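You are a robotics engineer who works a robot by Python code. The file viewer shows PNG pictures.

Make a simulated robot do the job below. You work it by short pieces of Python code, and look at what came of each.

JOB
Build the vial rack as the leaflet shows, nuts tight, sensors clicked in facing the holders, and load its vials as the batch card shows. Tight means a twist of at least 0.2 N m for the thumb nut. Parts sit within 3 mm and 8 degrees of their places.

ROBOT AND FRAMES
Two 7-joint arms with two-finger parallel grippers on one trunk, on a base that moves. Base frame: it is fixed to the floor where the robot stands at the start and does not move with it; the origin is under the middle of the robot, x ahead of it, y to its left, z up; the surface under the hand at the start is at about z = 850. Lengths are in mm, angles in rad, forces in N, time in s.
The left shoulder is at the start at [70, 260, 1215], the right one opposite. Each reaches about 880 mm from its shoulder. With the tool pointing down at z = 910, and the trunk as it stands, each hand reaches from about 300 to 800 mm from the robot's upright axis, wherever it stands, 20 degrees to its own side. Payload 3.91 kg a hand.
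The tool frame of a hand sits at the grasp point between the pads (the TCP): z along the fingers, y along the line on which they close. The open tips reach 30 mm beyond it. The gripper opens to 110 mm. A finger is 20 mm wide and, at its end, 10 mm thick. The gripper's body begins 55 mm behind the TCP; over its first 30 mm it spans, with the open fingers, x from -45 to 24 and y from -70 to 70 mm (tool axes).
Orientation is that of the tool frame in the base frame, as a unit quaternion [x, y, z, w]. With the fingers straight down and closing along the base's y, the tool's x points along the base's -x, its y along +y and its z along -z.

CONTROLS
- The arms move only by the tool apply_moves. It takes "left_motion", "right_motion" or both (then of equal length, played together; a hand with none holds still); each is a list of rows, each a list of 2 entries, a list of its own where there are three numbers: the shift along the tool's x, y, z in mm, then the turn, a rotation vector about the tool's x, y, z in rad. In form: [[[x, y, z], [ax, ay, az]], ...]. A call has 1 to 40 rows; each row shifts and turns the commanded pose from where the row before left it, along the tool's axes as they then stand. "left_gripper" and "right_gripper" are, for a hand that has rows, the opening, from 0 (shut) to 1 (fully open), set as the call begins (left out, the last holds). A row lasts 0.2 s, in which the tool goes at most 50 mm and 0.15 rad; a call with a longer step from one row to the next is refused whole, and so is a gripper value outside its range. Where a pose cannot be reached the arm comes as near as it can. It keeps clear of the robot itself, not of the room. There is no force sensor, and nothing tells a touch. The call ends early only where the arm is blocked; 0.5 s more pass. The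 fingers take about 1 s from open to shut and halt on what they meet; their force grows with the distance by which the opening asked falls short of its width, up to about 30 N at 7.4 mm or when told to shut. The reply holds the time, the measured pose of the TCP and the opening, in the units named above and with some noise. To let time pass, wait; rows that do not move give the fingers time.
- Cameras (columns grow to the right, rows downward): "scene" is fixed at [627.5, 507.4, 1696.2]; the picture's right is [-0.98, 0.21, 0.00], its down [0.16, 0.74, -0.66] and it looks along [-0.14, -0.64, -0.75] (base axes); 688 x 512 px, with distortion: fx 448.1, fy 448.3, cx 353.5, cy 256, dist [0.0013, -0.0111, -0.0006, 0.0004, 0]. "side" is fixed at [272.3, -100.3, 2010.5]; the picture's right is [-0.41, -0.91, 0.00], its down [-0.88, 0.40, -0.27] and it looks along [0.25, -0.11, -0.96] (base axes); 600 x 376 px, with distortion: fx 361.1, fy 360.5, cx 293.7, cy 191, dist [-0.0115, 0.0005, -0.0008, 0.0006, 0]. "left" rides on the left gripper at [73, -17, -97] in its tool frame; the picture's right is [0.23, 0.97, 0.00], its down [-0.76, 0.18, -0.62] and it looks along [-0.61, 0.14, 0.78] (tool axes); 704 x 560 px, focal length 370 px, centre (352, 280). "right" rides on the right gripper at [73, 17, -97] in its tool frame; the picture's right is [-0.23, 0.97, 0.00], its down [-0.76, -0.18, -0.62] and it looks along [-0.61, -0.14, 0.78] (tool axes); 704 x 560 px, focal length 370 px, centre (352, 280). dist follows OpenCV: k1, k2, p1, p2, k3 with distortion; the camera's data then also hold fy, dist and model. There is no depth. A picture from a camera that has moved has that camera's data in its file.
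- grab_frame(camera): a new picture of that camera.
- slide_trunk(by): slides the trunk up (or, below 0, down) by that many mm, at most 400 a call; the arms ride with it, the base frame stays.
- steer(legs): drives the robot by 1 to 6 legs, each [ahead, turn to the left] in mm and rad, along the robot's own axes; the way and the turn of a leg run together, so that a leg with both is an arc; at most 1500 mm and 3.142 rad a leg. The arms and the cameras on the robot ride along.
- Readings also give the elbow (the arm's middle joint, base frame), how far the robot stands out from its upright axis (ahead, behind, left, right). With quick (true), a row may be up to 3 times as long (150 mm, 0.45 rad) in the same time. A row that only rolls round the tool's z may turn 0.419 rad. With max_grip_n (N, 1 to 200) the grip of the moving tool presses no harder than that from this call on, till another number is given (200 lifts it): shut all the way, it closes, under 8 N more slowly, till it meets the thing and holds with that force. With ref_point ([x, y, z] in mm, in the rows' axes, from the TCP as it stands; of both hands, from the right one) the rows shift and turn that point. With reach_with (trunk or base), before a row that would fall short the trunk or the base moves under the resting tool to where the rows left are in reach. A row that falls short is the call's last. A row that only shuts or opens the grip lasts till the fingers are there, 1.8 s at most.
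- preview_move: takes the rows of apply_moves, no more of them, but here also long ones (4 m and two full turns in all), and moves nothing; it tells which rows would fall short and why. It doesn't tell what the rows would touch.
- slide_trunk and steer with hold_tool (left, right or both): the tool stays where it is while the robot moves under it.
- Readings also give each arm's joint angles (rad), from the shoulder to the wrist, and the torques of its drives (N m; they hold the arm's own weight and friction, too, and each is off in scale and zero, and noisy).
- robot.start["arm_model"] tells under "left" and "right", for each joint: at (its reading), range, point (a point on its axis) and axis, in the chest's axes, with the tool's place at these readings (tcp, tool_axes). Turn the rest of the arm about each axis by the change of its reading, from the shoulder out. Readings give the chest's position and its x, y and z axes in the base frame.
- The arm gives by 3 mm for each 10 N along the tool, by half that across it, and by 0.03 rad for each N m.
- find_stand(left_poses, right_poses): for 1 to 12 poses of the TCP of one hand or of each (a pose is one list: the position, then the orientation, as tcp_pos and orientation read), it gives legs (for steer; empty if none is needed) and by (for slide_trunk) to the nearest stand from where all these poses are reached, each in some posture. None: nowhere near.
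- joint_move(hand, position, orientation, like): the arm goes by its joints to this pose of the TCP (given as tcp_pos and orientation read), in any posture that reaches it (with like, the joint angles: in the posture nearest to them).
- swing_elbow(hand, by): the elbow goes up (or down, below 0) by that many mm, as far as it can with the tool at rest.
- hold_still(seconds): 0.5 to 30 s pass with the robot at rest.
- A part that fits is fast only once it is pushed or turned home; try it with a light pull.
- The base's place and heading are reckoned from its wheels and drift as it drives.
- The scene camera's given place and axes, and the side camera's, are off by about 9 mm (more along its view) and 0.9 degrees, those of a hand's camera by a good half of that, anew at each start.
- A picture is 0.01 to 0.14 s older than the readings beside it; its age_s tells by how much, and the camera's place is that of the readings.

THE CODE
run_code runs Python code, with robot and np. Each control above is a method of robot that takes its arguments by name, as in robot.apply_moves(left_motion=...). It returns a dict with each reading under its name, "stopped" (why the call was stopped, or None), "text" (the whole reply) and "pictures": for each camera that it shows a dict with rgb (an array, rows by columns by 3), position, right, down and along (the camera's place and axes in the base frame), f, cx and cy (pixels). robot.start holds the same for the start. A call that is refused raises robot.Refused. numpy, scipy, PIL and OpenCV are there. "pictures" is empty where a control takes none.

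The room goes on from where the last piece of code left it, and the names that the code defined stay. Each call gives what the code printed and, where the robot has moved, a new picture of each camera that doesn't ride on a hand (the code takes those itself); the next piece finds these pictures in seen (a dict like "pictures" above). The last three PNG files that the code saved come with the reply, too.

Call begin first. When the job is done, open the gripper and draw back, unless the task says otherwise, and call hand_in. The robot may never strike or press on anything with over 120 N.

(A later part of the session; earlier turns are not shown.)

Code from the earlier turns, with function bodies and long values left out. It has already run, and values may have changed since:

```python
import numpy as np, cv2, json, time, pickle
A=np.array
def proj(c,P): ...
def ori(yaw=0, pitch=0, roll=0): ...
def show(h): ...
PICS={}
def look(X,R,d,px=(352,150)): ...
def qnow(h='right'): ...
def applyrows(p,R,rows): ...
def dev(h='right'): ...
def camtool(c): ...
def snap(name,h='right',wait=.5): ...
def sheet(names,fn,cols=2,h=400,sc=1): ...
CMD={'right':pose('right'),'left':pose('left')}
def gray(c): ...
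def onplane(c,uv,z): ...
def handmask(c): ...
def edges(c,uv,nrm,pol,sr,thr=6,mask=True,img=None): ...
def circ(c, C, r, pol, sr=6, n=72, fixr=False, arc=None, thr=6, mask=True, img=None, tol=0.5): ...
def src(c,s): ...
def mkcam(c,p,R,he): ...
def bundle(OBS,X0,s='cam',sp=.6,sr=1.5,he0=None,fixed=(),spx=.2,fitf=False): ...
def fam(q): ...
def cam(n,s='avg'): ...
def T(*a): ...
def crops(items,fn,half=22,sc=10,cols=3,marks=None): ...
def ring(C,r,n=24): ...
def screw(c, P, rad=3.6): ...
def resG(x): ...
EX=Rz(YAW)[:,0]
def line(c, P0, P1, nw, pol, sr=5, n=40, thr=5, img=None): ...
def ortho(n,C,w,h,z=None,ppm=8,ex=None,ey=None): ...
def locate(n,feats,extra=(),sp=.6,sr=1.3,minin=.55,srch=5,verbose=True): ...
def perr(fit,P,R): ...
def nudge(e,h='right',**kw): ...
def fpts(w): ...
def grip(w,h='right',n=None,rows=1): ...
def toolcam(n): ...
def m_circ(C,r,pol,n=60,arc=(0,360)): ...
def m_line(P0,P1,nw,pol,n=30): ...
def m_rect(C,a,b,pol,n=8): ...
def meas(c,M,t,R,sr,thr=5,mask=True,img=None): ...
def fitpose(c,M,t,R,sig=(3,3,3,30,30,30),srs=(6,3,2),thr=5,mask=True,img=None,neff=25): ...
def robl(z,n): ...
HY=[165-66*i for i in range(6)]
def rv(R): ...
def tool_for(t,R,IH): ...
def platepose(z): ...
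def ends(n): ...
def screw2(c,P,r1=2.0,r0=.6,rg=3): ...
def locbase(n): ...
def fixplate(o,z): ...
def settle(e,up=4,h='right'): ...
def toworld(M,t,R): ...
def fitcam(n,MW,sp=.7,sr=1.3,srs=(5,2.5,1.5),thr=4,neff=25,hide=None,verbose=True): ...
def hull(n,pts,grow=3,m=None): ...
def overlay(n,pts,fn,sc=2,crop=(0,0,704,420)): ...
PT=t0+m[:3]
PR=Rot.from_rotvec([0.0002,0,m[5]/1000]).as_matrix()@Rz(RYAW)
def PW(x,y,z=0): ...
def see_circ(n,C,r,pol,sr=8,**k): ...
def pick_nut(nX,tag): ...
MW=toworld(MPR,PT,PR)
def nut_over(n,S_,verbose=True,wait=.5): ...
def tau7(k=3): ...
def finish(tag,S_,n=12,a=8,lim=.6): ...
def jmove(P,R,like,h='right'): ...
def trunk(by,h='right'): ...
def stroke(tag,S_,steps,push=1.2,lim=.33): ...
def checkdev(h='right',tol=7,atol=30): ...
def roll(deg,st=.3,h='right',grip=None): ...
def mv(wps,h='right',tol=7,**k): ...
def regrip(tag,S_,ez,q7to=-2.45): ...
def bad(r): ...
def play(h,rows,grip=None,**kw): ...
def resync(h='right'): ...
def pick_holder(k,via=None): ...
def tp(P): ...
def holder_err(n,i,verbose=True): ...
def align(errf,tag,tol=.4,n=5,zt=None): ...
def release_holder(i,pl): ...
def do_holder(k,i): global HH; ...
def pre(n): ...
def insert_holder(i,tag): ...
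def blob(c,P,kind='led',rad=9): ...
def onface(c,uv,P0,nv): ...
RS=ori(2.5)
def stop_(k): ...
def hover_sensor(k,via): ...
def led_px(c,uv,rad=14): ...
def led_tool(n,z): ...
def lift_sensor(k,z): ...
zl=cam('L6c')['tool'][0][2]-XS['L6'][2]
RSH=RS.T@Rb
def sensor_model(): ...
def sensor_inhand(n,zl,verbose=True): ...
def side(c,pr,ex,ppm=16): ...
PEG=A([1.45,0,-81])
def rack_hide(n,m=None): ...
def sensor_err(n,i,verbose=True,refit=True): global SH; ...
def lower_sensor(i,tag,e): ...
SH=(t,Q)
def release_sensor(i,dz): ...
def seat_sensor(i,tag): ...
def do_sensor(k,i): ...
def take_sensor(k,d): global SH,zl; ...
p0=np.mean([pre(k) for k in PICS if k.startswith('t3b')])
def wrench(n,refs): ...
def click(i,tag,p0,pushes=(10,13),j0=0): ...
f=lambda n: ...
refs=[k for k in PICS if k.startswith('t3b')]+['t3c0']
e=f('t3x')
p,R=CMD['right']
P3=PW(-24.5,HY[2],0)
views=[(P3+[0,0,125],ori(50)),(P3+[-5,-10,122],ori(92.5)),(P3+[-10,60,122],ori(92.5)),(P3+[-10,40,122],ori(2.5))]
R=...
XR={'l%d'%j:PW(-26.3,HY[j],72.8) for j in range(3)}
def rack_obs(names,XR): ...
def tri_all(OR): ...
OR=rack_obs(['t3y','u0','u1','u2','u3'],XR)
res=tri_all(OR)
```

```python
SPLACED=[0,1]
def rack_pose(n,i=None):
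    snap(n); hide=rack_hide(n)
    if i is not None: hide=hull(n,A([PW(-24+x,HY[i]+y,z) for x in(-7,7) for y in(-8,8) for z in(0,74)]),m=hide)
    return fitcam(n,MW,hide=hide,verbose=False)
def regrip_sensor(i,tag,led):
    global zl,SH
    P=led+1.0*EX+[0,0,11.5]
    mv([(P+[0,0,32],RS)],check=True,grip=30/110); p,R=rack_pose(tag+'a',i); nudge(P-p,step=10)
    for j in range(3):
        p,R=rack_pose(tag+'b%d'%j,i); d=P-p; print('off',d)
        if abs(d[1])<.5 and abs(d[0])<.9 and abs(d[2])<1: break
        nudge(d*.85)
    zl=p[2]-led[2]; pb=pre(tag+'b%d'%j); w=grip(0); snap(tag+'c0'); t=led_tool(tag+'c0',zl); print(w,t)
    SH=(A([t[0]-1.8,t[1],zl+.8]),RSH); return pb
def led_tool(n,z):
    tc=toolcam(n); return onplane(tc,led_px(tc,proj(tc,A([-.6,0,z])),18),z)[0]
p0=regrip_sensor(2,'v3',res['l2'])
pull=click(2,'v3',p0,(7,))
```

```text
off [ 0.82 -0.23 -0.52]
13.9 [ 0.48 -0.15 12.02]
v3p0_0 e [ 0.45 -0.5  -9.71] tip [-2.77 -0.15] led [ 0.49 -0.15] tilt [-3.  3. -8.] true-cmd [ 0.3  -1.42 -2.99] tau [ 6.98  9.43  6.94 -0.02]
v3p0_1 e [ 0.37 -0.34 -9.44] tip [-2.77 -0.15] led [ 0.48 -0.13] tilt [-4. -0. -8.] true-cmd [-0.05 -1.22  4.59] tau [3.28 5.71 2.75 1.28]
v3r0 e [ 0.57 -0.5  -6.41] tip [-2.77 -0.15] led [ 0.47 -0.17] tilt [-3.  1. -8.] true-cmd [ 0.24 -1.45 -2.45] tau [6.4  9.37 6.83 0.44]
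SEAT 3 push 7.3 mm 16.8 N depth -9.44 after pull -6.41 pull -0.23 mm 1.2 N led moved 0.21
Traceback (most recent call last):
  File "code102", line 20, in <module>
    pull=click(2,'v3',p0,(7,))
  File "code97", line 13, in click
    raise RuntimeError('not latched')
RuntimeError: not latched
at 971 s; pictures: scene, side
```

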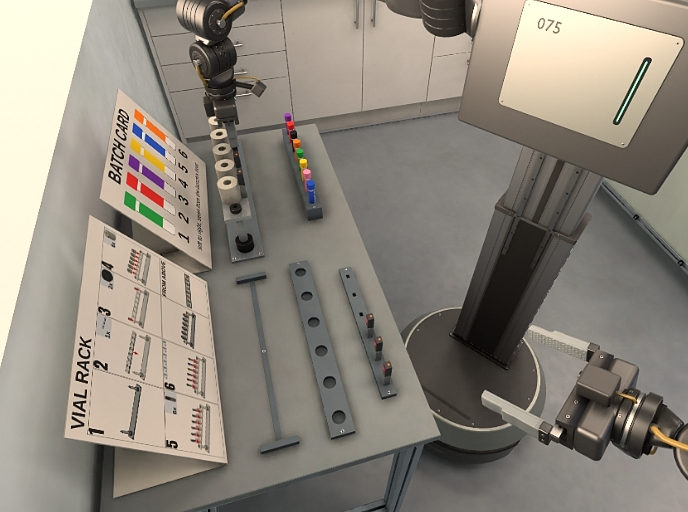

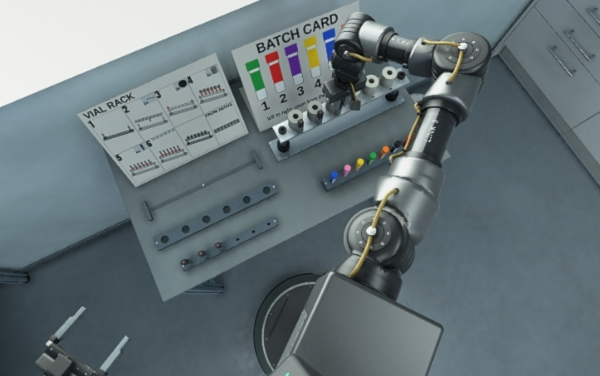

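```python
f=lambda n:sensor_err(n,2,refit=False); refs=['v3b0','v3c0','v3p0_0','v3r0']
def trial(tag,dxy,push=7):
    nudge([dxy[0],dxy[1],0]); e=f(tag+'a')
    nudge([0,0,-(e[2]+9.5)-push],step=.8,tol=18); e1=f(tag+'b'); print('   ',wrench(tag+'b',refs))
    nudge([0,0,push+2.5],step=1.2); e2=f(tag+'c'); print('    rise',round(e2[2]-e1[2],2),wrench(tag+'c',refs)); return e2[2]-e1[2]<.5
ok=trial('w0',(-1.6,.3))
if not ok: ok=trial('w1',(.6,1.0))
print(ok)
```

```text
w0a e [ 0.09 -0.08 -6.95] tip [-2.77 -0.15] led [ 0.43 -0.21] tilt [-5. -3. -8.] true-cmd [ 1.   -1.15 -3.  ] tau [6.22 9.84 6.51 0.62]
w0b e [  0.29  -0.28 -10.17] tip [-2.77 -0.15] led [ 0.43 -0.21] tilt [ -8.  -9. -10.] true-cmd [ 0.66 -1.02  3.31] tau [3.04 5.78 2.41 1.31]
    [ 2.34 -1.45 16.61 -0.16 -0.08  0.02]
w0c e [-0.04  0.04 -6.84] tip [-2.77 -0.15] led [ 0.45 -0.12] tilt [-5. -4. -8.] true-cmd [ 0.82 -1.07 -2.84] tau [6.35 9.99 6.34 0.6 ]
    rise 3.33 [ 2.32  0.36  0.03 -0.3   0.02  0.01]
w1a e [-0.15  0.2  -6.68] tip [-2.77 -0.15] led [ 0.46 -0.13] tilt [-8. -3. -8.] true-cmd [ 0.17 -1.6  -2.68] tau [6.65 8.16 6.54 1.05]
w1b e [-0.13  0.27 -9.25] tip [-2.77 -0.15] led [ 0.4  -0.21] tilt [-8. -9. -9.] true-cmd [-0.39 -1.49  4.54] tau [3.19 4.72 3.03 1.93]
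    [ 1.97 -3.46 17.5  -0.42  0.06 -0.07]
w1c e [-0.1   0.26 -8.19] tip [-2.77 -0.15] led [ 0.44 -0.16] tilt [-5. -3. -1.] true-cmd [ 0.24 -1.81 -3.87] tau [7.44 8.81 7.42 1.05]
    rise 1.07 [ 1.18 -2.1  -1.13 -0.3  -0.04 -0.01]
False
at 984 s; pictures: scene, side
```

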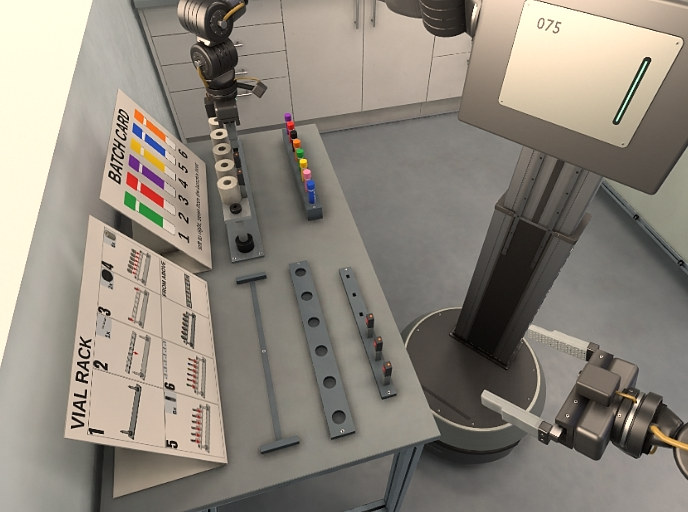

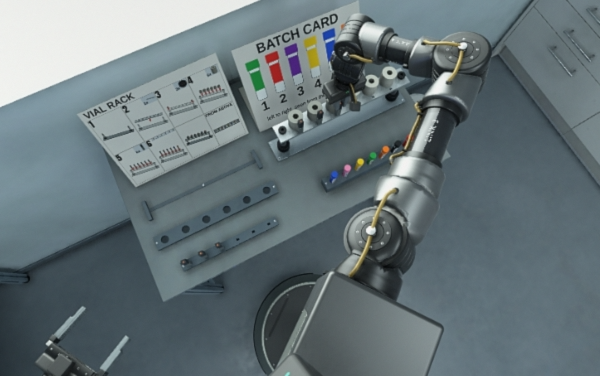

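```python
XR.update(res)
OR=rack_obs(['t3z' if False else 't2z','t3y','u0','u1','u2','u3','v3a','v3b0'],XR)
cnt={}
for o in OR: cnt[o[1]]=cnt.get(o[1],0)+1
print(cnt); res=tri_all(OR); XR.update(res)
def relpose(n,ref,keys):
    # pose of view n relative to ref from bores and lamps
    out=[]
    for k in keys:
        P=XR[k]; uv=[]
        for m in(n,ref):
            c=cam(m)
            if k[0]=='o':
                o=circ(c,P,9.05,1,4,thr=6); uv.append(None if (o is None or o[2]<.6) else o[4])
            else: uv.append(led_px(c,proj(c,P),10))
        if uv[0] is not None and uv[1] is not None: out.append((k,np.round(uv[0]-uv[1],1)))
    return out
nudge([0,0,1.2]); e=f('w1d'); print(wrench('w1d',refs))
for n in('w0a','w0b','w0c','w1a','w1b','w1c','w1d'): print(n,relpose(n,'v3p0_1',['o3','o4','l1']))
```

```text
fitcam t2z 210 209 0.19 [-0.02  0.38  0.34  0.58  0.06 -2.17]
  fitcam t3y 195 194 0.18 [-0.13  0.27 -0.73  0.78  0.08 -0.55]
  fitcam u0 134 132 0.18 [ 0.09 -0.33 -0.14  0.41  0.24 -2.78]
  fitcam u1 73 67 0.24 [-0.25  0.31 -0.9   0.32  0.31 -1.79]
  fitcam u2 60 53 0.28 [ 0.38  1.56 -1.01  0.6   0.16  0.55]
  fitcam u3 237 235 0.17 [-0.6  -0.26 -0.12  0.05  0.38 -1.23]
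  fitcam v3a 210 208 0.18 [-1.03  0.29 -0.31  0.24  0.41 -1.  ]
  fitcam v3b0 199 198 0.17 [-0.72 -0.24 -0.01 -0.08  0.22 -0.84]
{'l0': 4, 'l1': 7, 'o0': 3, 'o1': 4, 'o3': 4, 'l2': 7, 'o2': 4, 'o4': 5, 'o5': 1}
l0 4 [-25.98   0.1   72.93] [0.22 0.07 0.4  0.16]
l1 7 [-25.73   0.23  72.52] [0.3  0.03 0.12 0.59 1.06 0.2  0.18]
l2 7 [-25.52  -0.06  72.47] [0.23 0.06 0.41 1.25 0.23 0.24 0.24]
o0 3 [ 7.2   0.55 48.95] [0.05 0.07 0.04]
o1 4 [ 6.95  0.43 49.2 ] [0.01 0.07 0.06 0.04]
o2 4 [ 5.85  0.49 50.39] [0.45 1.31 0.44 0.46]
o3 4 [ 7.6   0.21 49.07] [0.04 0.09 0.09 0.04]
o4 5 [ 7.41  0.04 49.29] [0.02 0.1  0.02 0.01 0.08]
w1d e [ 0.16  0.41 -6.64] tip [-2.77 -0.15] led [ 0.46 -0.16] tilt [-5.  0. -1.] true-cmd [ 0.78 -1.69 -3.51] tau [7.91 8.77 7.58 0.88]
[ 0.33 -2.08 -0.81 -0.28  0.03 -0.01]
w0a [('o3', array([ 0.9, -3.1])), ('o4', array([ 2.3, -3.4])), ('l1', array([-4.3, -2.2]))]
w0b [('o3', array([-0.1,  1. ])), ('o4', array([0.7, 0.5])), ('l1', array([-1.6,  3.4]))]
w0c [('o3', array([ 0.8, -3. ])), ('o4', array([ 2.4, -3.3])), ('l1', array([-4.6, -1.7]))]
w1a [('o3', array([ 0.5, -3.1])), ('o4', array([ 2.4, -3.8])), ('l1', array([-5.2, -1.1]))]
w1b [('o3', array([-0.5,  0.8])), ('o4', array([0.6, 0.1])), ('l1', array([-2.7,  3.3]))]
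w1c [('o3', array([-1.1, -1.5])), ('o4', array([-0.9, -2.5])), ('l1', array([-3.7,  1.7]))]
w1d [('o3', array([-0.7, -4. ])), ('o4', array([-0.1, -4.9])), ('l1', array([-5.6, -1.9]))]
at 985 s; pictures: scene, side
```

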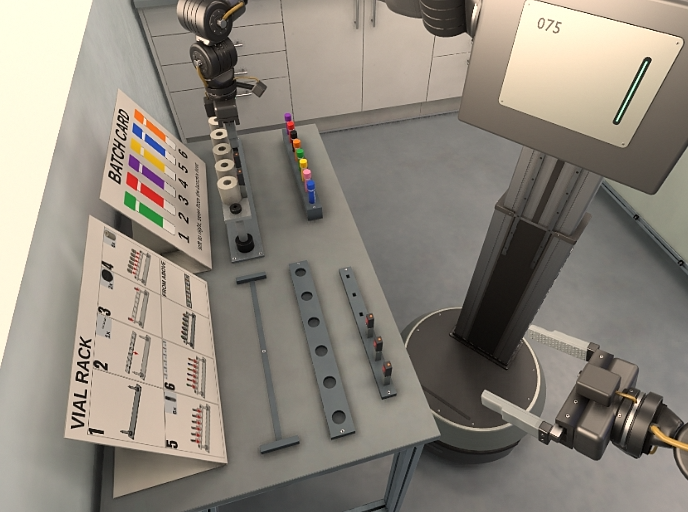

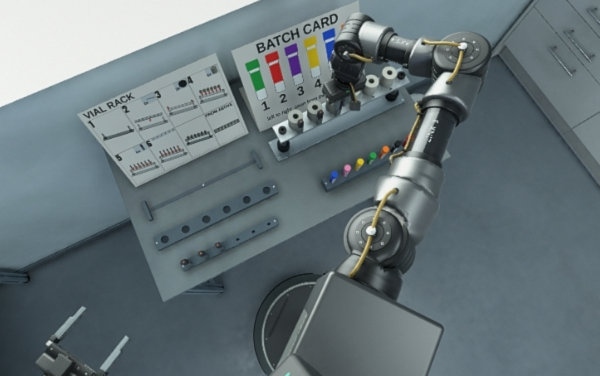

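```python
e=f('x0'); nudge([0,-.5,0]); nudge([0,0,14],step=2); e=f('x1'); nudge([-8,0,8],step=4); e=f('x2')
t,Q,tp_=sensor_inhand('x2',zl); print(SH[0]+SH[1]@PEG,t+Q@PEG)
crops([('x2',(352,215))],'r1.png',half=70,sc=6,cols=1)
```

```text
x0 e [ 0.18  0.42 -6.61] tip [-2.77 -0.15] led [ 0.46 -0.16] tilt [-5.  0. -1.] true-cmd [ 0.8  -1.67 -3.48] tau [7.68 8.92 7.55 0.79]
x1 e [-0.08  0.76  7.16] tip [-2.77 -0.15] led [ 0.48 -0.11] tilt [ 0. -1. -1.] true-cmd [ 0.39 -1.33 -3.71] tau [6.4  9.08 6.85 0.19]
x2 e [-7.98  1.54 15.88] tip [-2.77 -0.15] led [ 0.43 -0.09] tilt [ 1. -2. -1.] true-cmd [ 0.43 -0.59 -3.  ] tau [6.1  8.44 7.11 0.27]
x2 top [-1.34 -0.39 12.8 ] tip [-1.01 -0.5  93.8 ] {'n': 92, 'inl': 68, 'rms': 0.22, 'x': array([ 0.02, -0.31, -0.02,  1.35,  4.15,  0.05])}
[-2.77 -0.15 93.82] [-2.46 -0.5  93.81]
at 989 s; pictures: scene, side, r1.png
```

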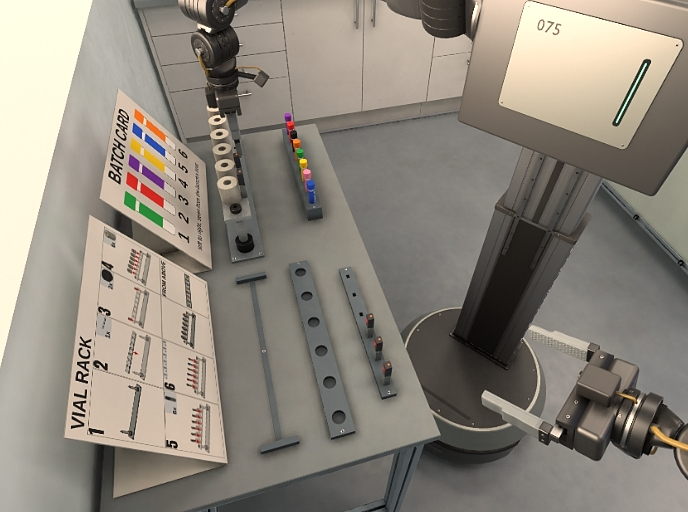

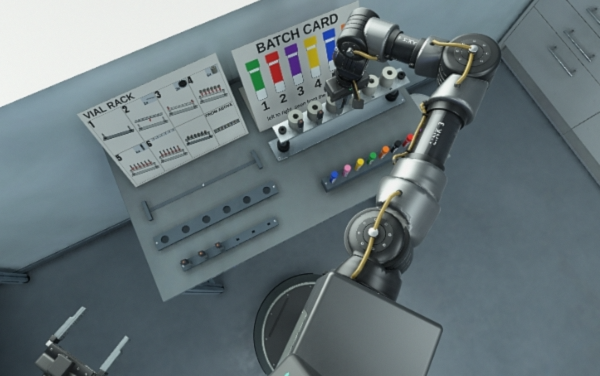

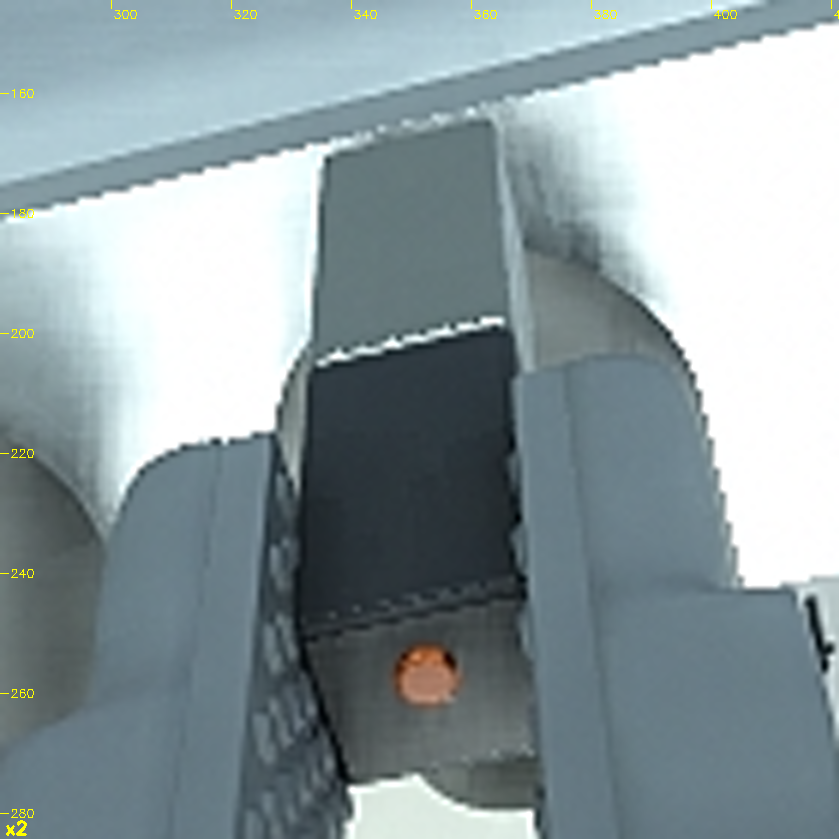

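```python
nudge([0,-36,0],step=12); e=f('x3')
crops([('x3',PW(-23,HY[2],0)),('x3',PW(-23,HY[3],0)),('e2',PW(-23,HY[2],0)),('e2',PW(-23,HY[1],0))],'r1.png',half=20,sc=10,cols=4)
nudge([0,36,0],step=12)
def insert_sensor(i,tag):
    f=lambda n:sensor_err(n,i,refit=False)
    e=f(tag+'a'); nudge([-e[0]*.85,-e[1],0],step=3); nudge([0,0,3.5-e[2]],step=3)
    e=align(f,tag+'b',tol=.5,zt=2,n=5); p0=np.mean([pre(k) for k in PICS if k.startswith(tag+'b')])
    for j in range(12):
        c_=-e[:2]*.6*(np.hypot(*e[:2])>.75)*(e[2]>-3)
        nudge([c_[0],c_[1],-1.5 if e[2]>-2.5 else -2.5],step=.75); n='%sc%d'%(tag,j); e=f(n)
        if pre(n)-p0>1.5: break
    if e[2]>-8: raise RuntimeError('peg not in')
    return p0
p0=insert_sensor(2,'y3'); pull=click(2,'y3',p0,(7,))
```

```text
x3 e [ -8.51 -35.27  15.89] tip [-2.77 -0.15] led [ 0.43 -0.09] tilt [ 1. -1. -1.] true-cmd [ 0.01 -1.37 -2.98] tau [ 5.1   8.57  7.02 -0.08]
y3a e [-8.33  1.26 15.9 ] tip [-2.77 -0.15] led [ 0.48 -0.1 ] tilt [ 1. -2. -1.] true-cmd [ 0.08 -0.88 -2.98] tau [6.26 9.23 7.12 0.14]
y3b0 e [-1.14 -0.61  2.91] tip [-2.77 -0.15] led [ 0.49 -0.13] tilt [ 0. -1. -1.] true-cmd [ 0.28 -1.41 -3.56] tau [6.84 9.54 6.97 0.16]
y3b1 e [-0.49  0.32  2.45] tip [-2.77 -0.15] led [ 0.49 -0.13] tilt [ 0. -1. -1.] true-cmd [-0.12 -1.05 -3.11] tau [6.09 9.77 6.76 0.04]
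y3b2 e [ 0.1  -0.21  1.82] tip [-2.77 -0.15] led [ 0.47 -0.15] tilt [ 0. -2. -1.] true-cmd [-0.09 -1.29 -3.29] tau [6.49 8.86 6.96 0.25]
y3c0 e [-0.41 -0.07  0.13] tip [-2.77 -0.15] led [ 0.46 -0.14] tilt [ 1. -1. -1.] true-cmd [-0.41 -1.18 -3.48] tau [6.67 9.58 7.11 0.11]
y3c1 e [ 0.02 -0.16 -1.43] tip [-2.77 -0.15] led [ 0.49 -0.13] tilt [ 0. -1. -1.] true-cmd [-0.05 -1.25 -3.54] tau [6.67 9.37 7.03 0.28]
y3c2 e [ 0.23 -0.22 -2.7 ] tip [-2.77 -0.15] led [ 0.45 -0.09] tilt [ 1. -1. -1.] true-cmd [ 0.2  -1.33 -3.31] tau [6.68 9.8  7.11 0.36]
y3c3 e [-0.   -0.16 -5.55] tip [-2.77 -0.15] led [ 0.45 -0.11] tilt [ 1. -1. -1.] true-cmd [-0.09 -1.27 -3.66] tau [6.46 9.36 6.81 0.38]
y3c4 e [ 0.24 -0.19 -7.02] tip [-2.77 -0.15] led [ 0.46 -0.15] tilt [-0. -1. -1.] true-cmd [ 0.19 -1.24 -2.63] tau [6.3  8.84 6.74 0.06]
y3c5 e [ 0.32 -0.17 -9.5 ] tip [-2.77 -0.15] led [ 0.46 -0.13] tilt [-0. -0. -1.] true-cmd [ 0.32 -1.2  -2.61] tau [6.53 9.36 6.47 0.65]
y3c6 e [ 0.35 -0.18 -9.51] tip [-2.77 -0.15] led [ 0.44 -0.15] tilt [-0. -1. -1.] true-cmd [ 0.33 -1.21 -0.12] tau [4.91 7.94 4.99 0.9 ]
y3p0_0 e [ 0.34 -0.17 -9.5 ] tip [-2.77 -0.15] led [ 0.44 -0.15] tilt [-0. -1. -1.] true-cmd [ 0.31 -1.2  -0.11] tau [5.1  7.92 4.76 0.89]
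y3p0_1 e [ 0.44 -0.24 -9.59] tip [-2.77 -0.15] led [ 0.44 -0.14] tilt [-1. -4. -3.] true-cmd [ 0.11 -1.22  3.58] tau [2.61 5.33 2.04 2.03]
y3r0 e [ 0.02  0.03 -6.62] tip [-2.77 -0.15] led [ 0.4  -0.13] tilt [ 1. -1. -1.] true-cmd [ 0.01 -1.12 -3.14] tau [ 6.32  9.18  7.05 -0.01]
SEAT 3 push 6.9 mm 16.9 N depth -9.59 after pull -6.62 pull -0.18 mm -0.2 N led moved 0.09
Traceback (most recent call last):
  File "code106", line 15, in <module>
    p0=insert_sensor(2,'y3'); pull=click(2,'y3',p0,(7,))
                                   ~~~~~^^^^^^^^^^^^^^^^
  File "code97", line 13, in click
    raise RuntimeError('not latched')
RuntimeError: not latched
at 1011 s; pictures: scene, side, r1.png
```

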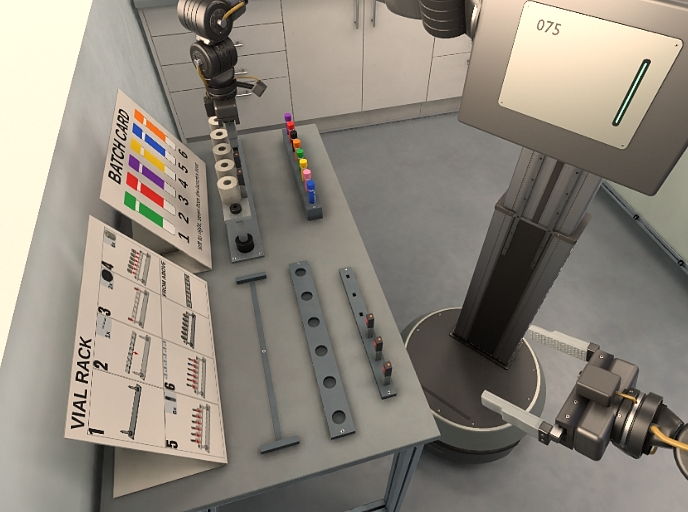

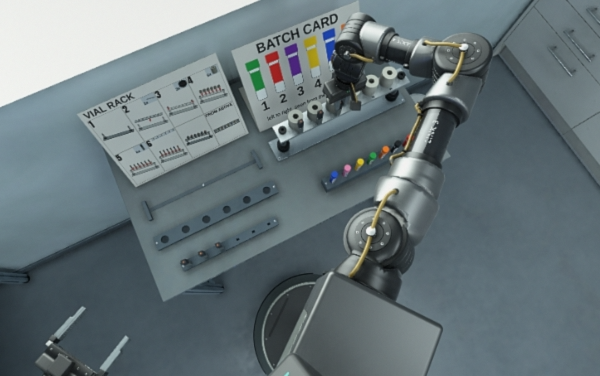

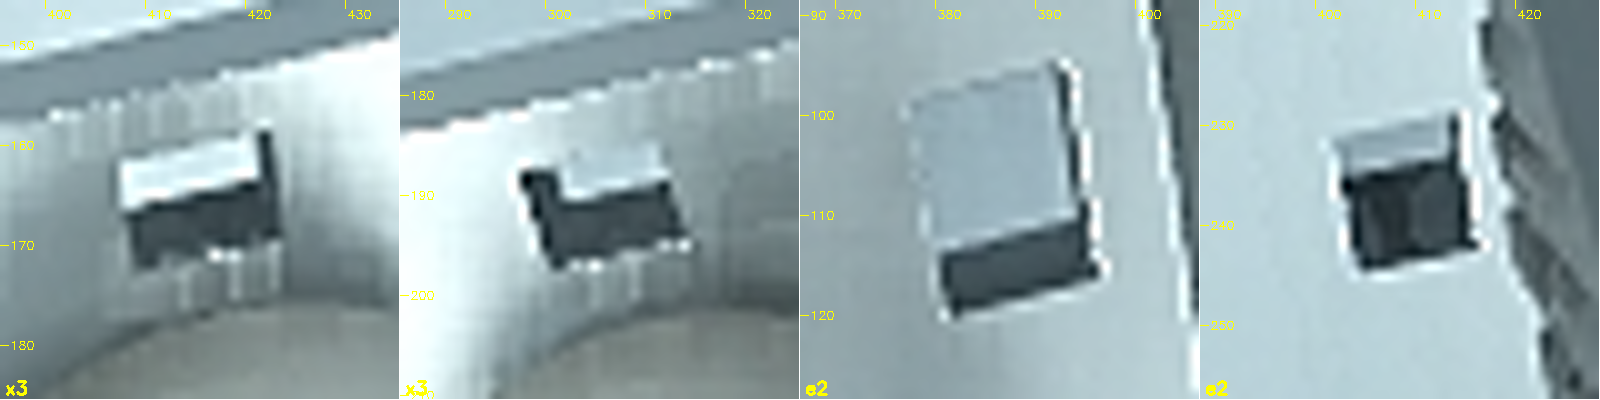

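```python
import inspect
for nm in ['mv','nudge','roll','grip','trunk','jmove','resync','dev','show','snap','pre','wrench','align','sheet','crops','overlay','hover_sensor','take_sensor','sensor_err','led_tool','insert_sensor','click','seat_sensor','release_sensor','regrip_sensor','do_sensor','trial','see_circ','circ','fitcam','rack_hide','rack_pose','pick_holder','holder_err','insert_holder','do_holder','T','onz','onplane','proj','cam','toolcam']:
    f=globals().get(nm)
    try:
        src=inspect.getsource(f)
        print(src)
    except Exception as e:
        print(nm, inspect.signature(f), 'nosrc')
show('right')
```

```text
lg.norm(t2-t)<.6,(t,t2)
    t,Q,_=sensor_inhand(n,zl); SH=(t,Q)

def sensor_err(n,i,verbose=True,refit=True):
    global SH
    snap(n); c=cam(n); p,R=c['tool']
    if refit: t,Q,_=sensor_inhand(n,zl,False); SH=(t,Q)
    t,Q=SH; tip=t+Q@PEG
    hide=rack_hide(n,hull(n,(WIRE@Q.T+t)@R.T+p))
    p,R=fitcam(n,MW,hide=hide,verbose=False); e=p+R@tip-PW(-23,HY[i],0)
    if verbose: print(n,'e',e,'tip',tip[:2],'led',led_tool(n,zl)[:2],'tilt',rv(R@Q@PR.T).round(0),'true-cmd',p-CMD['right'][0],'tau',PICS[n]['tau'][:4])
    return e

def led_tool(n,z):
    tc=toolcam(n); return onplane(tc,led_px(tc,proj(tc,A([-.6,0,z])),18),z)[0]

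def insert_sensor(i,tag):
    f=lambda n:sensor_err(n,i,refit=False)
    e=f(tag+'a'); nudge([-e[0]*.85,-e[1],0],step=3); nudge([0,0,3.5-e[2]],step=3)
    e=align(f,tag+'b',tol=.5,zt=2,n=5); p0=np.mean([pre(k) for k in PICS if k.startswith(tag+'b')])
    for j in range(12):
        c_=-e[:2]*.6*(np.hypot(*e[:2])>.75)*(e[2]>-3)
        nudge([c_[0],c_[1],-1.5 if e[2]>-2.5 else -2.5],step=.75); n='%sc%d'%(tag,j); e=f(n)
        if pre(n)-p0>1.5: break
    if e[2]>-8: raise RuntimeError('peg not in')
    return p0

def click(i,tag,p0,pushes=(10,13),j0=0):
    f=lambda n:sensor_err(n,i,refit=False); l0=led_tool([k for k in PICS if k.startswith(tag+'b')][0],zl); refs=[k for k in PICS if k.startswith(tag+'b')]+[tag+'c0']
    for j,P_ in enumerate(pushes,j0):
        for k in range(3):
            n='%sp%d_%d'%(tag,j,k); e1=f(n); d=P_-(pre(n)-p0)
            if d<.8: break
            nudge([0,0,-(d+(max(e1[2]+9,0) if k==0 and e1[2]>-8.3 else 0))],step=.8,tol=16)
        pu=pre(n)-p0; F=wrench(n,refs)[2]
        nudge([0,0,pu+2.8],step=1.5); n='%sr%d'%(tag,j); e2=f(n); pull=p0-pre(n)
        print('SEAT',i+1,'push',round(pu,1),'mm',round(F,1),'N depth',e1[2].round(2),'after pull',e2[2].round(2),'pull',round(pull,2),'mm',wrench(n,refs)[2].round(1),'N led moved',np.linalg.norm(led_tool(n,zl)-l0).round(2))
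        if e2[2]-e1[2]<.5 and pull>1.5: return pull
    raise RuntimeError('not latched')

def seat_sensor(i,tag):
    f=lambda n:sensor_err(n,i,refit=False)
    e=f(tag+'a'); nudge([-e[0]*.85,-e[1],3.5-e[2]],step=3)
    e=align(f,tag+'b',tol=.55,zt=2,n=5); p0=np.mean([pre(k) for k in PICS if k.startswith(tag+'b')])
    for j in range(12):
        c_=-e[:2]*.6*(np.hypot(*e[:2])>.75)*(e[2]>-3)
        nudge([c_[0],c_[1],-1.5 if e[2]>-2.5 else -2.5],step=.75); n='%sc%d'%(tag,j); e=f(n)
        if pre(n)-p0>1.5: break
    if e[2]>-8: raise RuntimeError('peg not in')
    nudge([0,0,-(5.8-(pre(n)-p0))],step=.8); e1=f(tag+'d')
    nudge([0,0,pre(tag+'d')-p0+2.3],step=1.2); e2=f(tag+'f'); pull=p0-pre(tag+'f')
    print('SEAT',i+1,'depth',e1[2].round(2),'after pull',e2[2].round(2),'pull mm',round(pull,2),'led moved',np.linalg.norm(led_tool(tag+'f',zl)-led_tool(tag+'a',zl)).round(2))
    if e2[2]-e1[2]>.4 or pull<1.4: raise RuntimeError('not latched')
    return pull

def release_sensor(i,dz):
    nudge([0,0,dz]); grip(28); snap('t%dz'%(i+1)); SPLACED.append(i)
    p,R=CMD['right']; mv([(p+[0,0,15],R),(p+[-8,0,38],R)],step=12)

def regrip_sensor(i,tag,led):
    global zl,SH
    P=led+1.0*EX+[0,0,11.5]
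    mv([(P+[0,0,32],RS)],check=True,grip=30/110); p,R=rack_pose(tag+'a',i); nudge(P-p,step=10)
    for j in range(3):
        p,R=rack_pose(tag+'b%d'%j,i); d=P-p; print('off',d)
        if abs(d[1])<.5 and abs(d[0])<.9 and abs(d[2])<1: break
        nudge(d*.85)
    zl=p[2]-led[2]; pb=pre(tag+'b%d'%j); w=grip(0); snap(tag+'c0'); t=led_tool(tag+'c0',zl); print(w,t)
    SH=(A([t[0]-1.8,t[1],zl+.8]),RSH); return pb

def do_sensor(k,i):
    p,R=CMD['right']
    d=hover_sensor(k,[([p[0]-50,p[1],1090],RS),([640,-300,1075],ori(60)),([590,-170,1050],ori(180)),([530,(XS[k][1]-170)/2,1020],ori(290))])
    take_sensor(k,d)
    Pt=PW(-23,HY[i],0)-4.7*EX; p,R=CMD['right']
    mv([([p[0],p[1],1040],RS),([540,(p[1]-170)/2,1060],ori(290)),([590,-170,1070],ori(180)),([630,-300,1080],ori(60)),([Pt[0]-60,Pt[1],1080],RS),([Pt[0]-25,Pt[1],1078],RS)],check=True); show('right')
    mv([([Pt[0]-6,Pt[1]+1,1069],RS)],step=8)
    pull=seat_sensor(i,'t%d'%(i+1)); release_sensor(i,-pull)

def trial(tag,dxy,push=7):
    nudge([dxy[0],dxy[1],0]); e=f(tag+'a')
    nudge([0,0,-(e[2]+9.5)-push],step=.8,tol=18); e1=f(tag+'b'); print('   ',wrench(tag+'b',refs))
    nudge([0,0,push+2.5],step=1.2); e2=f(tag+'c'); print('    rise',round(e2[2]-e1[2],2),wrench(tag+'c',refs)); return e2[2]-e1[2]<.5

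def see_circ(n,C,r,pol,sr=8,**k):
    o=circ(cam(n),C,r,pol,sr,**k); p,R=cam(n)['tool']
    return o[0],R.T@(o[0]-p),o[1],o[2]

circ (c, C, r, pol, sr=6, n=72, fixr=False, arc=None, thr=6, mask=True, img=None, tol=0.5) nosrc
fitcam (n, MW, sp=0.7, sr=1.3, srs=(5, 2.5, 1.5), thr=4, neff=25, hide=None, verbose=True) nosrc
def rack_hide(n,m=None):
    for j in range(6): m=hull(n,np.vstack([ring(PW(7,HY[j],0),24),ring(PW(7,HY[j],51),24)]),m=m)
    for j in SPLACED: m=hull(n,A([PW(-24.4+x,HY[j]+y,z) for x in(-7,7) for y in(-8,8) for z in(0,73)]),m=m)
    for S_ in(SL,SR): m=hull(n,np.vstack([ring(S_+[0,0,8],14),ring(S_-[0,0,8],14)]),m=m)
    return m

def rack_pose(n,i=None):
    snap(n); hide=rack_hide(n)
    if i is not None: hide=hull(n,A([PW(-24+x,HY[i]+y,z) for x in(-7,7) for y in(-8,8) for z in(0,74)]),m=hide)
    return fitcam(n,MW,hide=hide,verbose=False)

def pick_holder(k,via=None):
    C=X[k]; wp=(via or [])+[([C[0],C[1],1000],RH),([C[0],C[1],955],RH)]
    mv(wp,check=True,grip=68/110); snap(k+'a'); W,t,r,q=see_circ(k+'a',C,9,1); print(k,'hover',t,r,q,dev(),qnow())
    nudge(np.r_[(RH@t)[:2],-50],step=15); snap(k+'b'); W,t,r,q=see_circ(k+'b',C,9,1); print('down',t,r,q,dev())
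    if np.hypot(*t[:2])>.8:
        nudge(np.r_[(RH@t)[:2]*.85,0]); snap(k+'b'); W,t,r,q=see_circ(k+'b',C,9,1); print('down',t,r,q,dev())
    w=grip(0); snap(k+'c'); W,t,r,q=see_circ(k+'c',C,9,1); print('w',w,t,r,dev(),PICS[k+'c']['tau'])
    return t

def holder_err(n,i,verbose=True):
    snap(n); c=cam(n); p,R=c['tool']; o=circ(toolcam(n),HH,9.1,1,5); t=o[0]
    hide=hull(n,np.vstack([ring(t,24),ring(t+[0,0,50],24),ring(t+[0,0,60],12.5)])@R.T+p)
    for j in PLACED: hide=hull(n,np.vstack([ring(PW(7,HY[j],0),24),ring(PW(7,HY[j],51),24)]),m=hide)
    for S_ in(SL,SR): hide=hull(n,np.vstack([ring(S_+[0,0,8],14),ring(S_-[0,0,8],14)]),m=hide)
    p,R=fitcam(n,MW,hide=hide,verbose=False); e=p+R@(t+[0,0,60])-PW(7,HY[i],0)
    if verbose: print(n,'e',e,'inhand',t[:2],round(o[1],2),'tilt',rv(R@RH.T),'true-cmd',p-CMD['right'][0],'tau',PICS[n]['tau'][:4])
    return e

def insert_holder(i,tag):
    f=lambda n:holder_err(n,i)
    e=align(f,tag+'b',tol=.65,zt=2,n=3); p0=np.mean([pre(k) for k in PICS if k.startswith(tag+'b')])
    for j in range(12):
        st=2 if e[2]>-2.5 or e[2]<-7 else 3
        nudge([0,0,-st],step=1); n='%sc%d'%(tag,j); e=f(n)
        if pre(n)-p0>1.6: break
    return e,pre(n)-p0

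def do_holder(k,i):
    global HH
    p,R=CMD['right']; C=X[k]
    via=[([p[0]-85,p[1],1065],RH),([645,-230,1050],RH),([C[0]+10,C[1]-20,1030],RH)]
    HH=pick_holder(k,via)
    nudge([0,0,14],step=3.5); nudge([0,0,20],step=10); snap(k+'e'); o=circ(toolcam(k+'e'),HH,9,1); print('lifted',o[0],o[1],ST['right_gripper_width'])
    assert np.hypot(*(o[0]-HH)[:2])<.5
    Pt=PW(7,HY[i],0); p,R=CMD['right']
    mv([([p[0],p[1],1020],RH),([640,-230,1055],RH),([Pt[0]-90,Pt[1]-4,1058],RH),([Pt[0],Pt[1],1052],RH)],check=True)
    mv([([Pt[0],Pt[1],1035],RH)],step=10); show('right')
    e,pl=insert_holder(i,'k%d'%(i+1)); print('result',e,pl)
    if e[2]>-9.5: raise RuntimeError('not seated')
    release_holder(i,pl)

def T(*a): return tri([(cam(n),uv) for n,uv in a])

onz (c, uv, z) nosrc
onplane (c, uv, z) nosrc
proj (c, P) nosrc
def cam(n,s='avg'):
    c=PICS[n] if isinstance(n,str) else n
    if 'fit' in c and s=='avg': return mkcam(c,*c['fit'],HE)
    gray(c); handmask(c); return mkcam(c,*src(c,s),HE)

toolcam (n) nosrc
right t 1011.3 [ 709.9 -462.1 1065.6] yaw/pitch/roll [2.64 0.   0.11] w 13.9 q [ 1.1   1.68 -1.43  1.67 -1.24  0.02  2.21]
at 1011 s; pictures: none, as the robot has not moved
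```

```python
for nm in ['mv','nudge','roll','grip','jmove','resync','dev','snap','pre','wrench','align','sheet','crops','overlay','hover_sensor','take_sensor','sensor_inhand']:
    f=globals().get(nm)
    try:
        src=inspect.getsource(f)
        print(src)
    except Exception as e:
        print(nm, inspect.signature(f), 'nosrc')
snap('n0'); sheet(['n0'],'a.png'); print(list(PICS)[-40:])
```

```text
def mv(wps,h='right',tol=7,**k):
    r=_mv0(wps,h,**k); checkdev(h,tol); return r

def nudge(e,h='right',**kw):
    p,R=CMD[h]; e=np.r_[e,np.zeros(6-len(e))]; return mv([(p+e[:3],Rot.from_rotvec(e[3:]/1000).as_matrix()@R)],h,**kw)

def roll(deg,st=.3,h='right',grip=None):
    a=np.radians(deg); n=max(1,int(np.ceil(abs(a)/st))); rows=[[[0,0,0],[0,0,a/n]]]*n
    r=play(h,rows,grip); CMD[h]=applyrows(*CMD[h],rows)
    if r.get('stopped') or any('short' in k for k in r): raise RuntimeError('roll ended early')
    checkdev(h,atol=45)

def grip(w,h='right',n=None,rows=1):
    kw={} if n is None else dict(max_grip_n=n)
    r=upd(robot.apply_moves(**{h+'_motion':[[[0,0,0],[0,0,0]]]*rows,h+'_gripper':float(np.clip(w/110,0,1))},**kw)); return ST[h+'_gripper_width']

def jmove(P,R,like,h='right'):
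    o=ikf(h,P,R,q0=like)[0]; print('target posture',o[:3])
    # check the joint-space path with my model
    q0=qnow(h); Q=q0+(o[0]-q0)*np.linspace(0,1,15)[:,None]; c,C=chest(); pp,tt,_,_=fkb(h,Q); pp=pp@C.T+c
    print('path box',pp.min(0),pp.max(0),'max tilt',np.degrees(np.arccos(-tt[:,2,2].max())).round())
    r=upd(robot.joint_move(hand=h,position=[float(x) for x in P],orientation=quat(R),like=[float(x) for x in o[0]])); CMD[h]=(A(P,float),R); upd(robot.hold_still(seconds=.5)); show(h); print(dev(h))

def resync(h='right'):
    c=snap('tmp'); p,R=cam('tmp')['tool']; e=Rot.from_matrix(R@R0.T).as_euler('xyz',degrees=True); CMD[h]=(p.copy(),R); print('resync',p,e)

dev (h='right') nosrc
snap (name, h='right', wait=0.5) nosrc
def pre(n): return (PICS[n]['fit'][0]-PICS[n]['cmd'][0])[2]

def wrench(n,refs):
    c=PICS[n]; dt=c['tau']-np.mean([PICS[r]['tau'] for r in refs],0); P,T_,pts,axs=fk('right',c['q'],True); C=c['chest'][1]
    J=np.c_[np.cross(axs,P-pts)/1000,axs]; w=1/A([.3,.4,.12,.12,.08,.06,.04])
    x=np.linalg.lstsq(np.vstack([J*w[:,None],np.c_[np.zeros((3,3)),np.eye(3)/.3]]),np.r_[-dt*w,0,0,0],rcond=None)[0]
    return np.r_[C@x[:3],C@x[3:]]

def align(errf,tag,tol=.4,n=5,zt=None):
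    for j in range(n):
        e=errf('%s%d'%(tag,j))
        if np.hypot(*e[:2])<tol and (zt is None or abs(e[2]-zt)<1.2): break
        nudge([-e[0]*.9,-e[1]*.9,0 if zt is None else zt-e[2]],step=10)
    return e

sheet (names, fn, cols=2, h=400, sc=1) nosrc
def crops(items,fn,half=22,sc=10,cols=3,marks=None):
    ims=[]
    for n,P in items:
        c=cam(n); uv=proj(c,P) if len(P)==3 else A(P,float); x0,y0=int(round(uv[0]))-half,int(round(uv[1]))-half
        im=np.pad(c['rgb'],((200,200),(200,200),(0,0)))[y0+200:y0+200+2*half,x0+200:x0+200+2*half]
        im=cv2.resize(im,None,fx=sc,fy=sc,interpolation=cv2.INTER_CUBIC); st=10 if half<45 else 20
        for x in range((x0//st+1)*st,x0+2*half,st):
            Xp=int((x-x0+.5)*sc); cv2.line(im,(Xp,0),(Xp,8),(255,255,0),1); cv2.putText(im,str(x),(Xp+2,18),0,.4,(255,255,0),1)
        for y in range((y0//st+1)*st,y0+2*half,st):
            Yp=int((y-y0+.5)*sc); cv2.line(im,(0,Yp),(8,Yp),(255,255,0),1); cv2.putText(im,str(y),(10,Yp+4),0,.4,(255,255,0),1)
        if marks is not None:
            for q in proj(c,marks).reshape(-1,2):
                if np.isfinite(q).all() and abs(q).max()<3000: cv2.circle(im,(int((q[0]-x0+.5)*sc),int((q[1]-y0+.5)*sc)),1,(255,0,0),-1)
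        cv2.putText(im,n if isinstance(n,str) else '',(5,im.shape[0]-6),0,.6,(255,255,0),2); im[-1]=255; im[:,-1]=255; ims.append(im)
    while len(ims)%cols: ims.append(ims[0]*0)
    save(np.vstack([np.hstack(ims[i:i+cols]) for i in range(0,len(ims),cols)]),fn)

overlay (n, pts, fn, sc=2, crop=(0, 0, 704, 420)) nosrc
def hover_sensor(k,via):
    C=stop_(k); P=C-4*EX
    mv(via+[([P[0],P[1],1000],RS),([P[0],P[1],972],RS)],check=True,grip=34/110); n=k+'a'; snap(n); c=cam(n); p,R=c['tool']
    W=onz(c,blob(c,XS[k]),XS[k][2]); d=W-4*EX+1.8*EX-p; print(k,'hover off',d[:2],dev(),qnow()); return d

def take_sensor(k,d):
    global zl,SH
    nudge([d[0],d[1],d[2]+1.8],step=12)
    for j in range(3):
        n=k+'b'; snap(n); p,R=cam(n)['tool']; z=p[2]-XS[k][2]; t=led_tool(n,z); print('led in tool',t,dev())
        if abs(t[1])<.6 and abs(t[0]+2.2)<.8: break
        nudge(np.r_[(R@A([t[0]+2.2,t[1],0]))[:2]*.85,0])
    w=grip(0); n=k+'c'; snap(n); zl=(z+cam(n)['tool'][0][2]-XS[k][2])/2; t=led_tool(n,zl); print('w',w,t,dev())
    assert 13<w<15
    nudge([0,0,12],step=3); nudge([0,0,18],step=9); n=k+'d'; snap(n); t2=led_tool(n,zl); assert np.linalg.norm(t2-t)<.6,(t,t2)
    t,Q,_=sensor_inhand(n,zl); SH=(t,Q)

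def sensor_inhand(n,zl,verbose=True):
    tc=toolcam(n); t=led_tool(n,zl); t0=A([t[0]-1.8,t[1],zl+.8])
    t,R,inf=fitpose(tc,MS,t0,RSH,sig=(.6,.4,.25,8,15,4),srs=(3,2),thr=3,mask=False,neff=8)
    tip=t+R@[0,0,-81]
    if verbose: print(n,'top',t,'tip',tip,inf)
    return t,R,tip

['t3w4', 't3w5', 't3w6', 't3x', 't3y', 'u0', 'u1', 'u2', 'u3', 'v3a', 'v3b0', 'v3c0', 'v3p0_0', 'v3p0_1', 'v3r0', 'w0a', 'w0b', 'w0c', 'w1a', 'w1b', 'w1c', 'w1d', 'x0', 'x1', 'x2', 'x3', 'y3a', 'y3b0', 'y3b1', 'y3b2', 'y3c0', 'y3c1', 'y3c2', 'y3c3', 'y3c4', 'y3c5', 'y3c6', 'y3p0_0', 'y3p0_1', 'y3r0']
at 1012 s; pictures: scene, side, a.png
```

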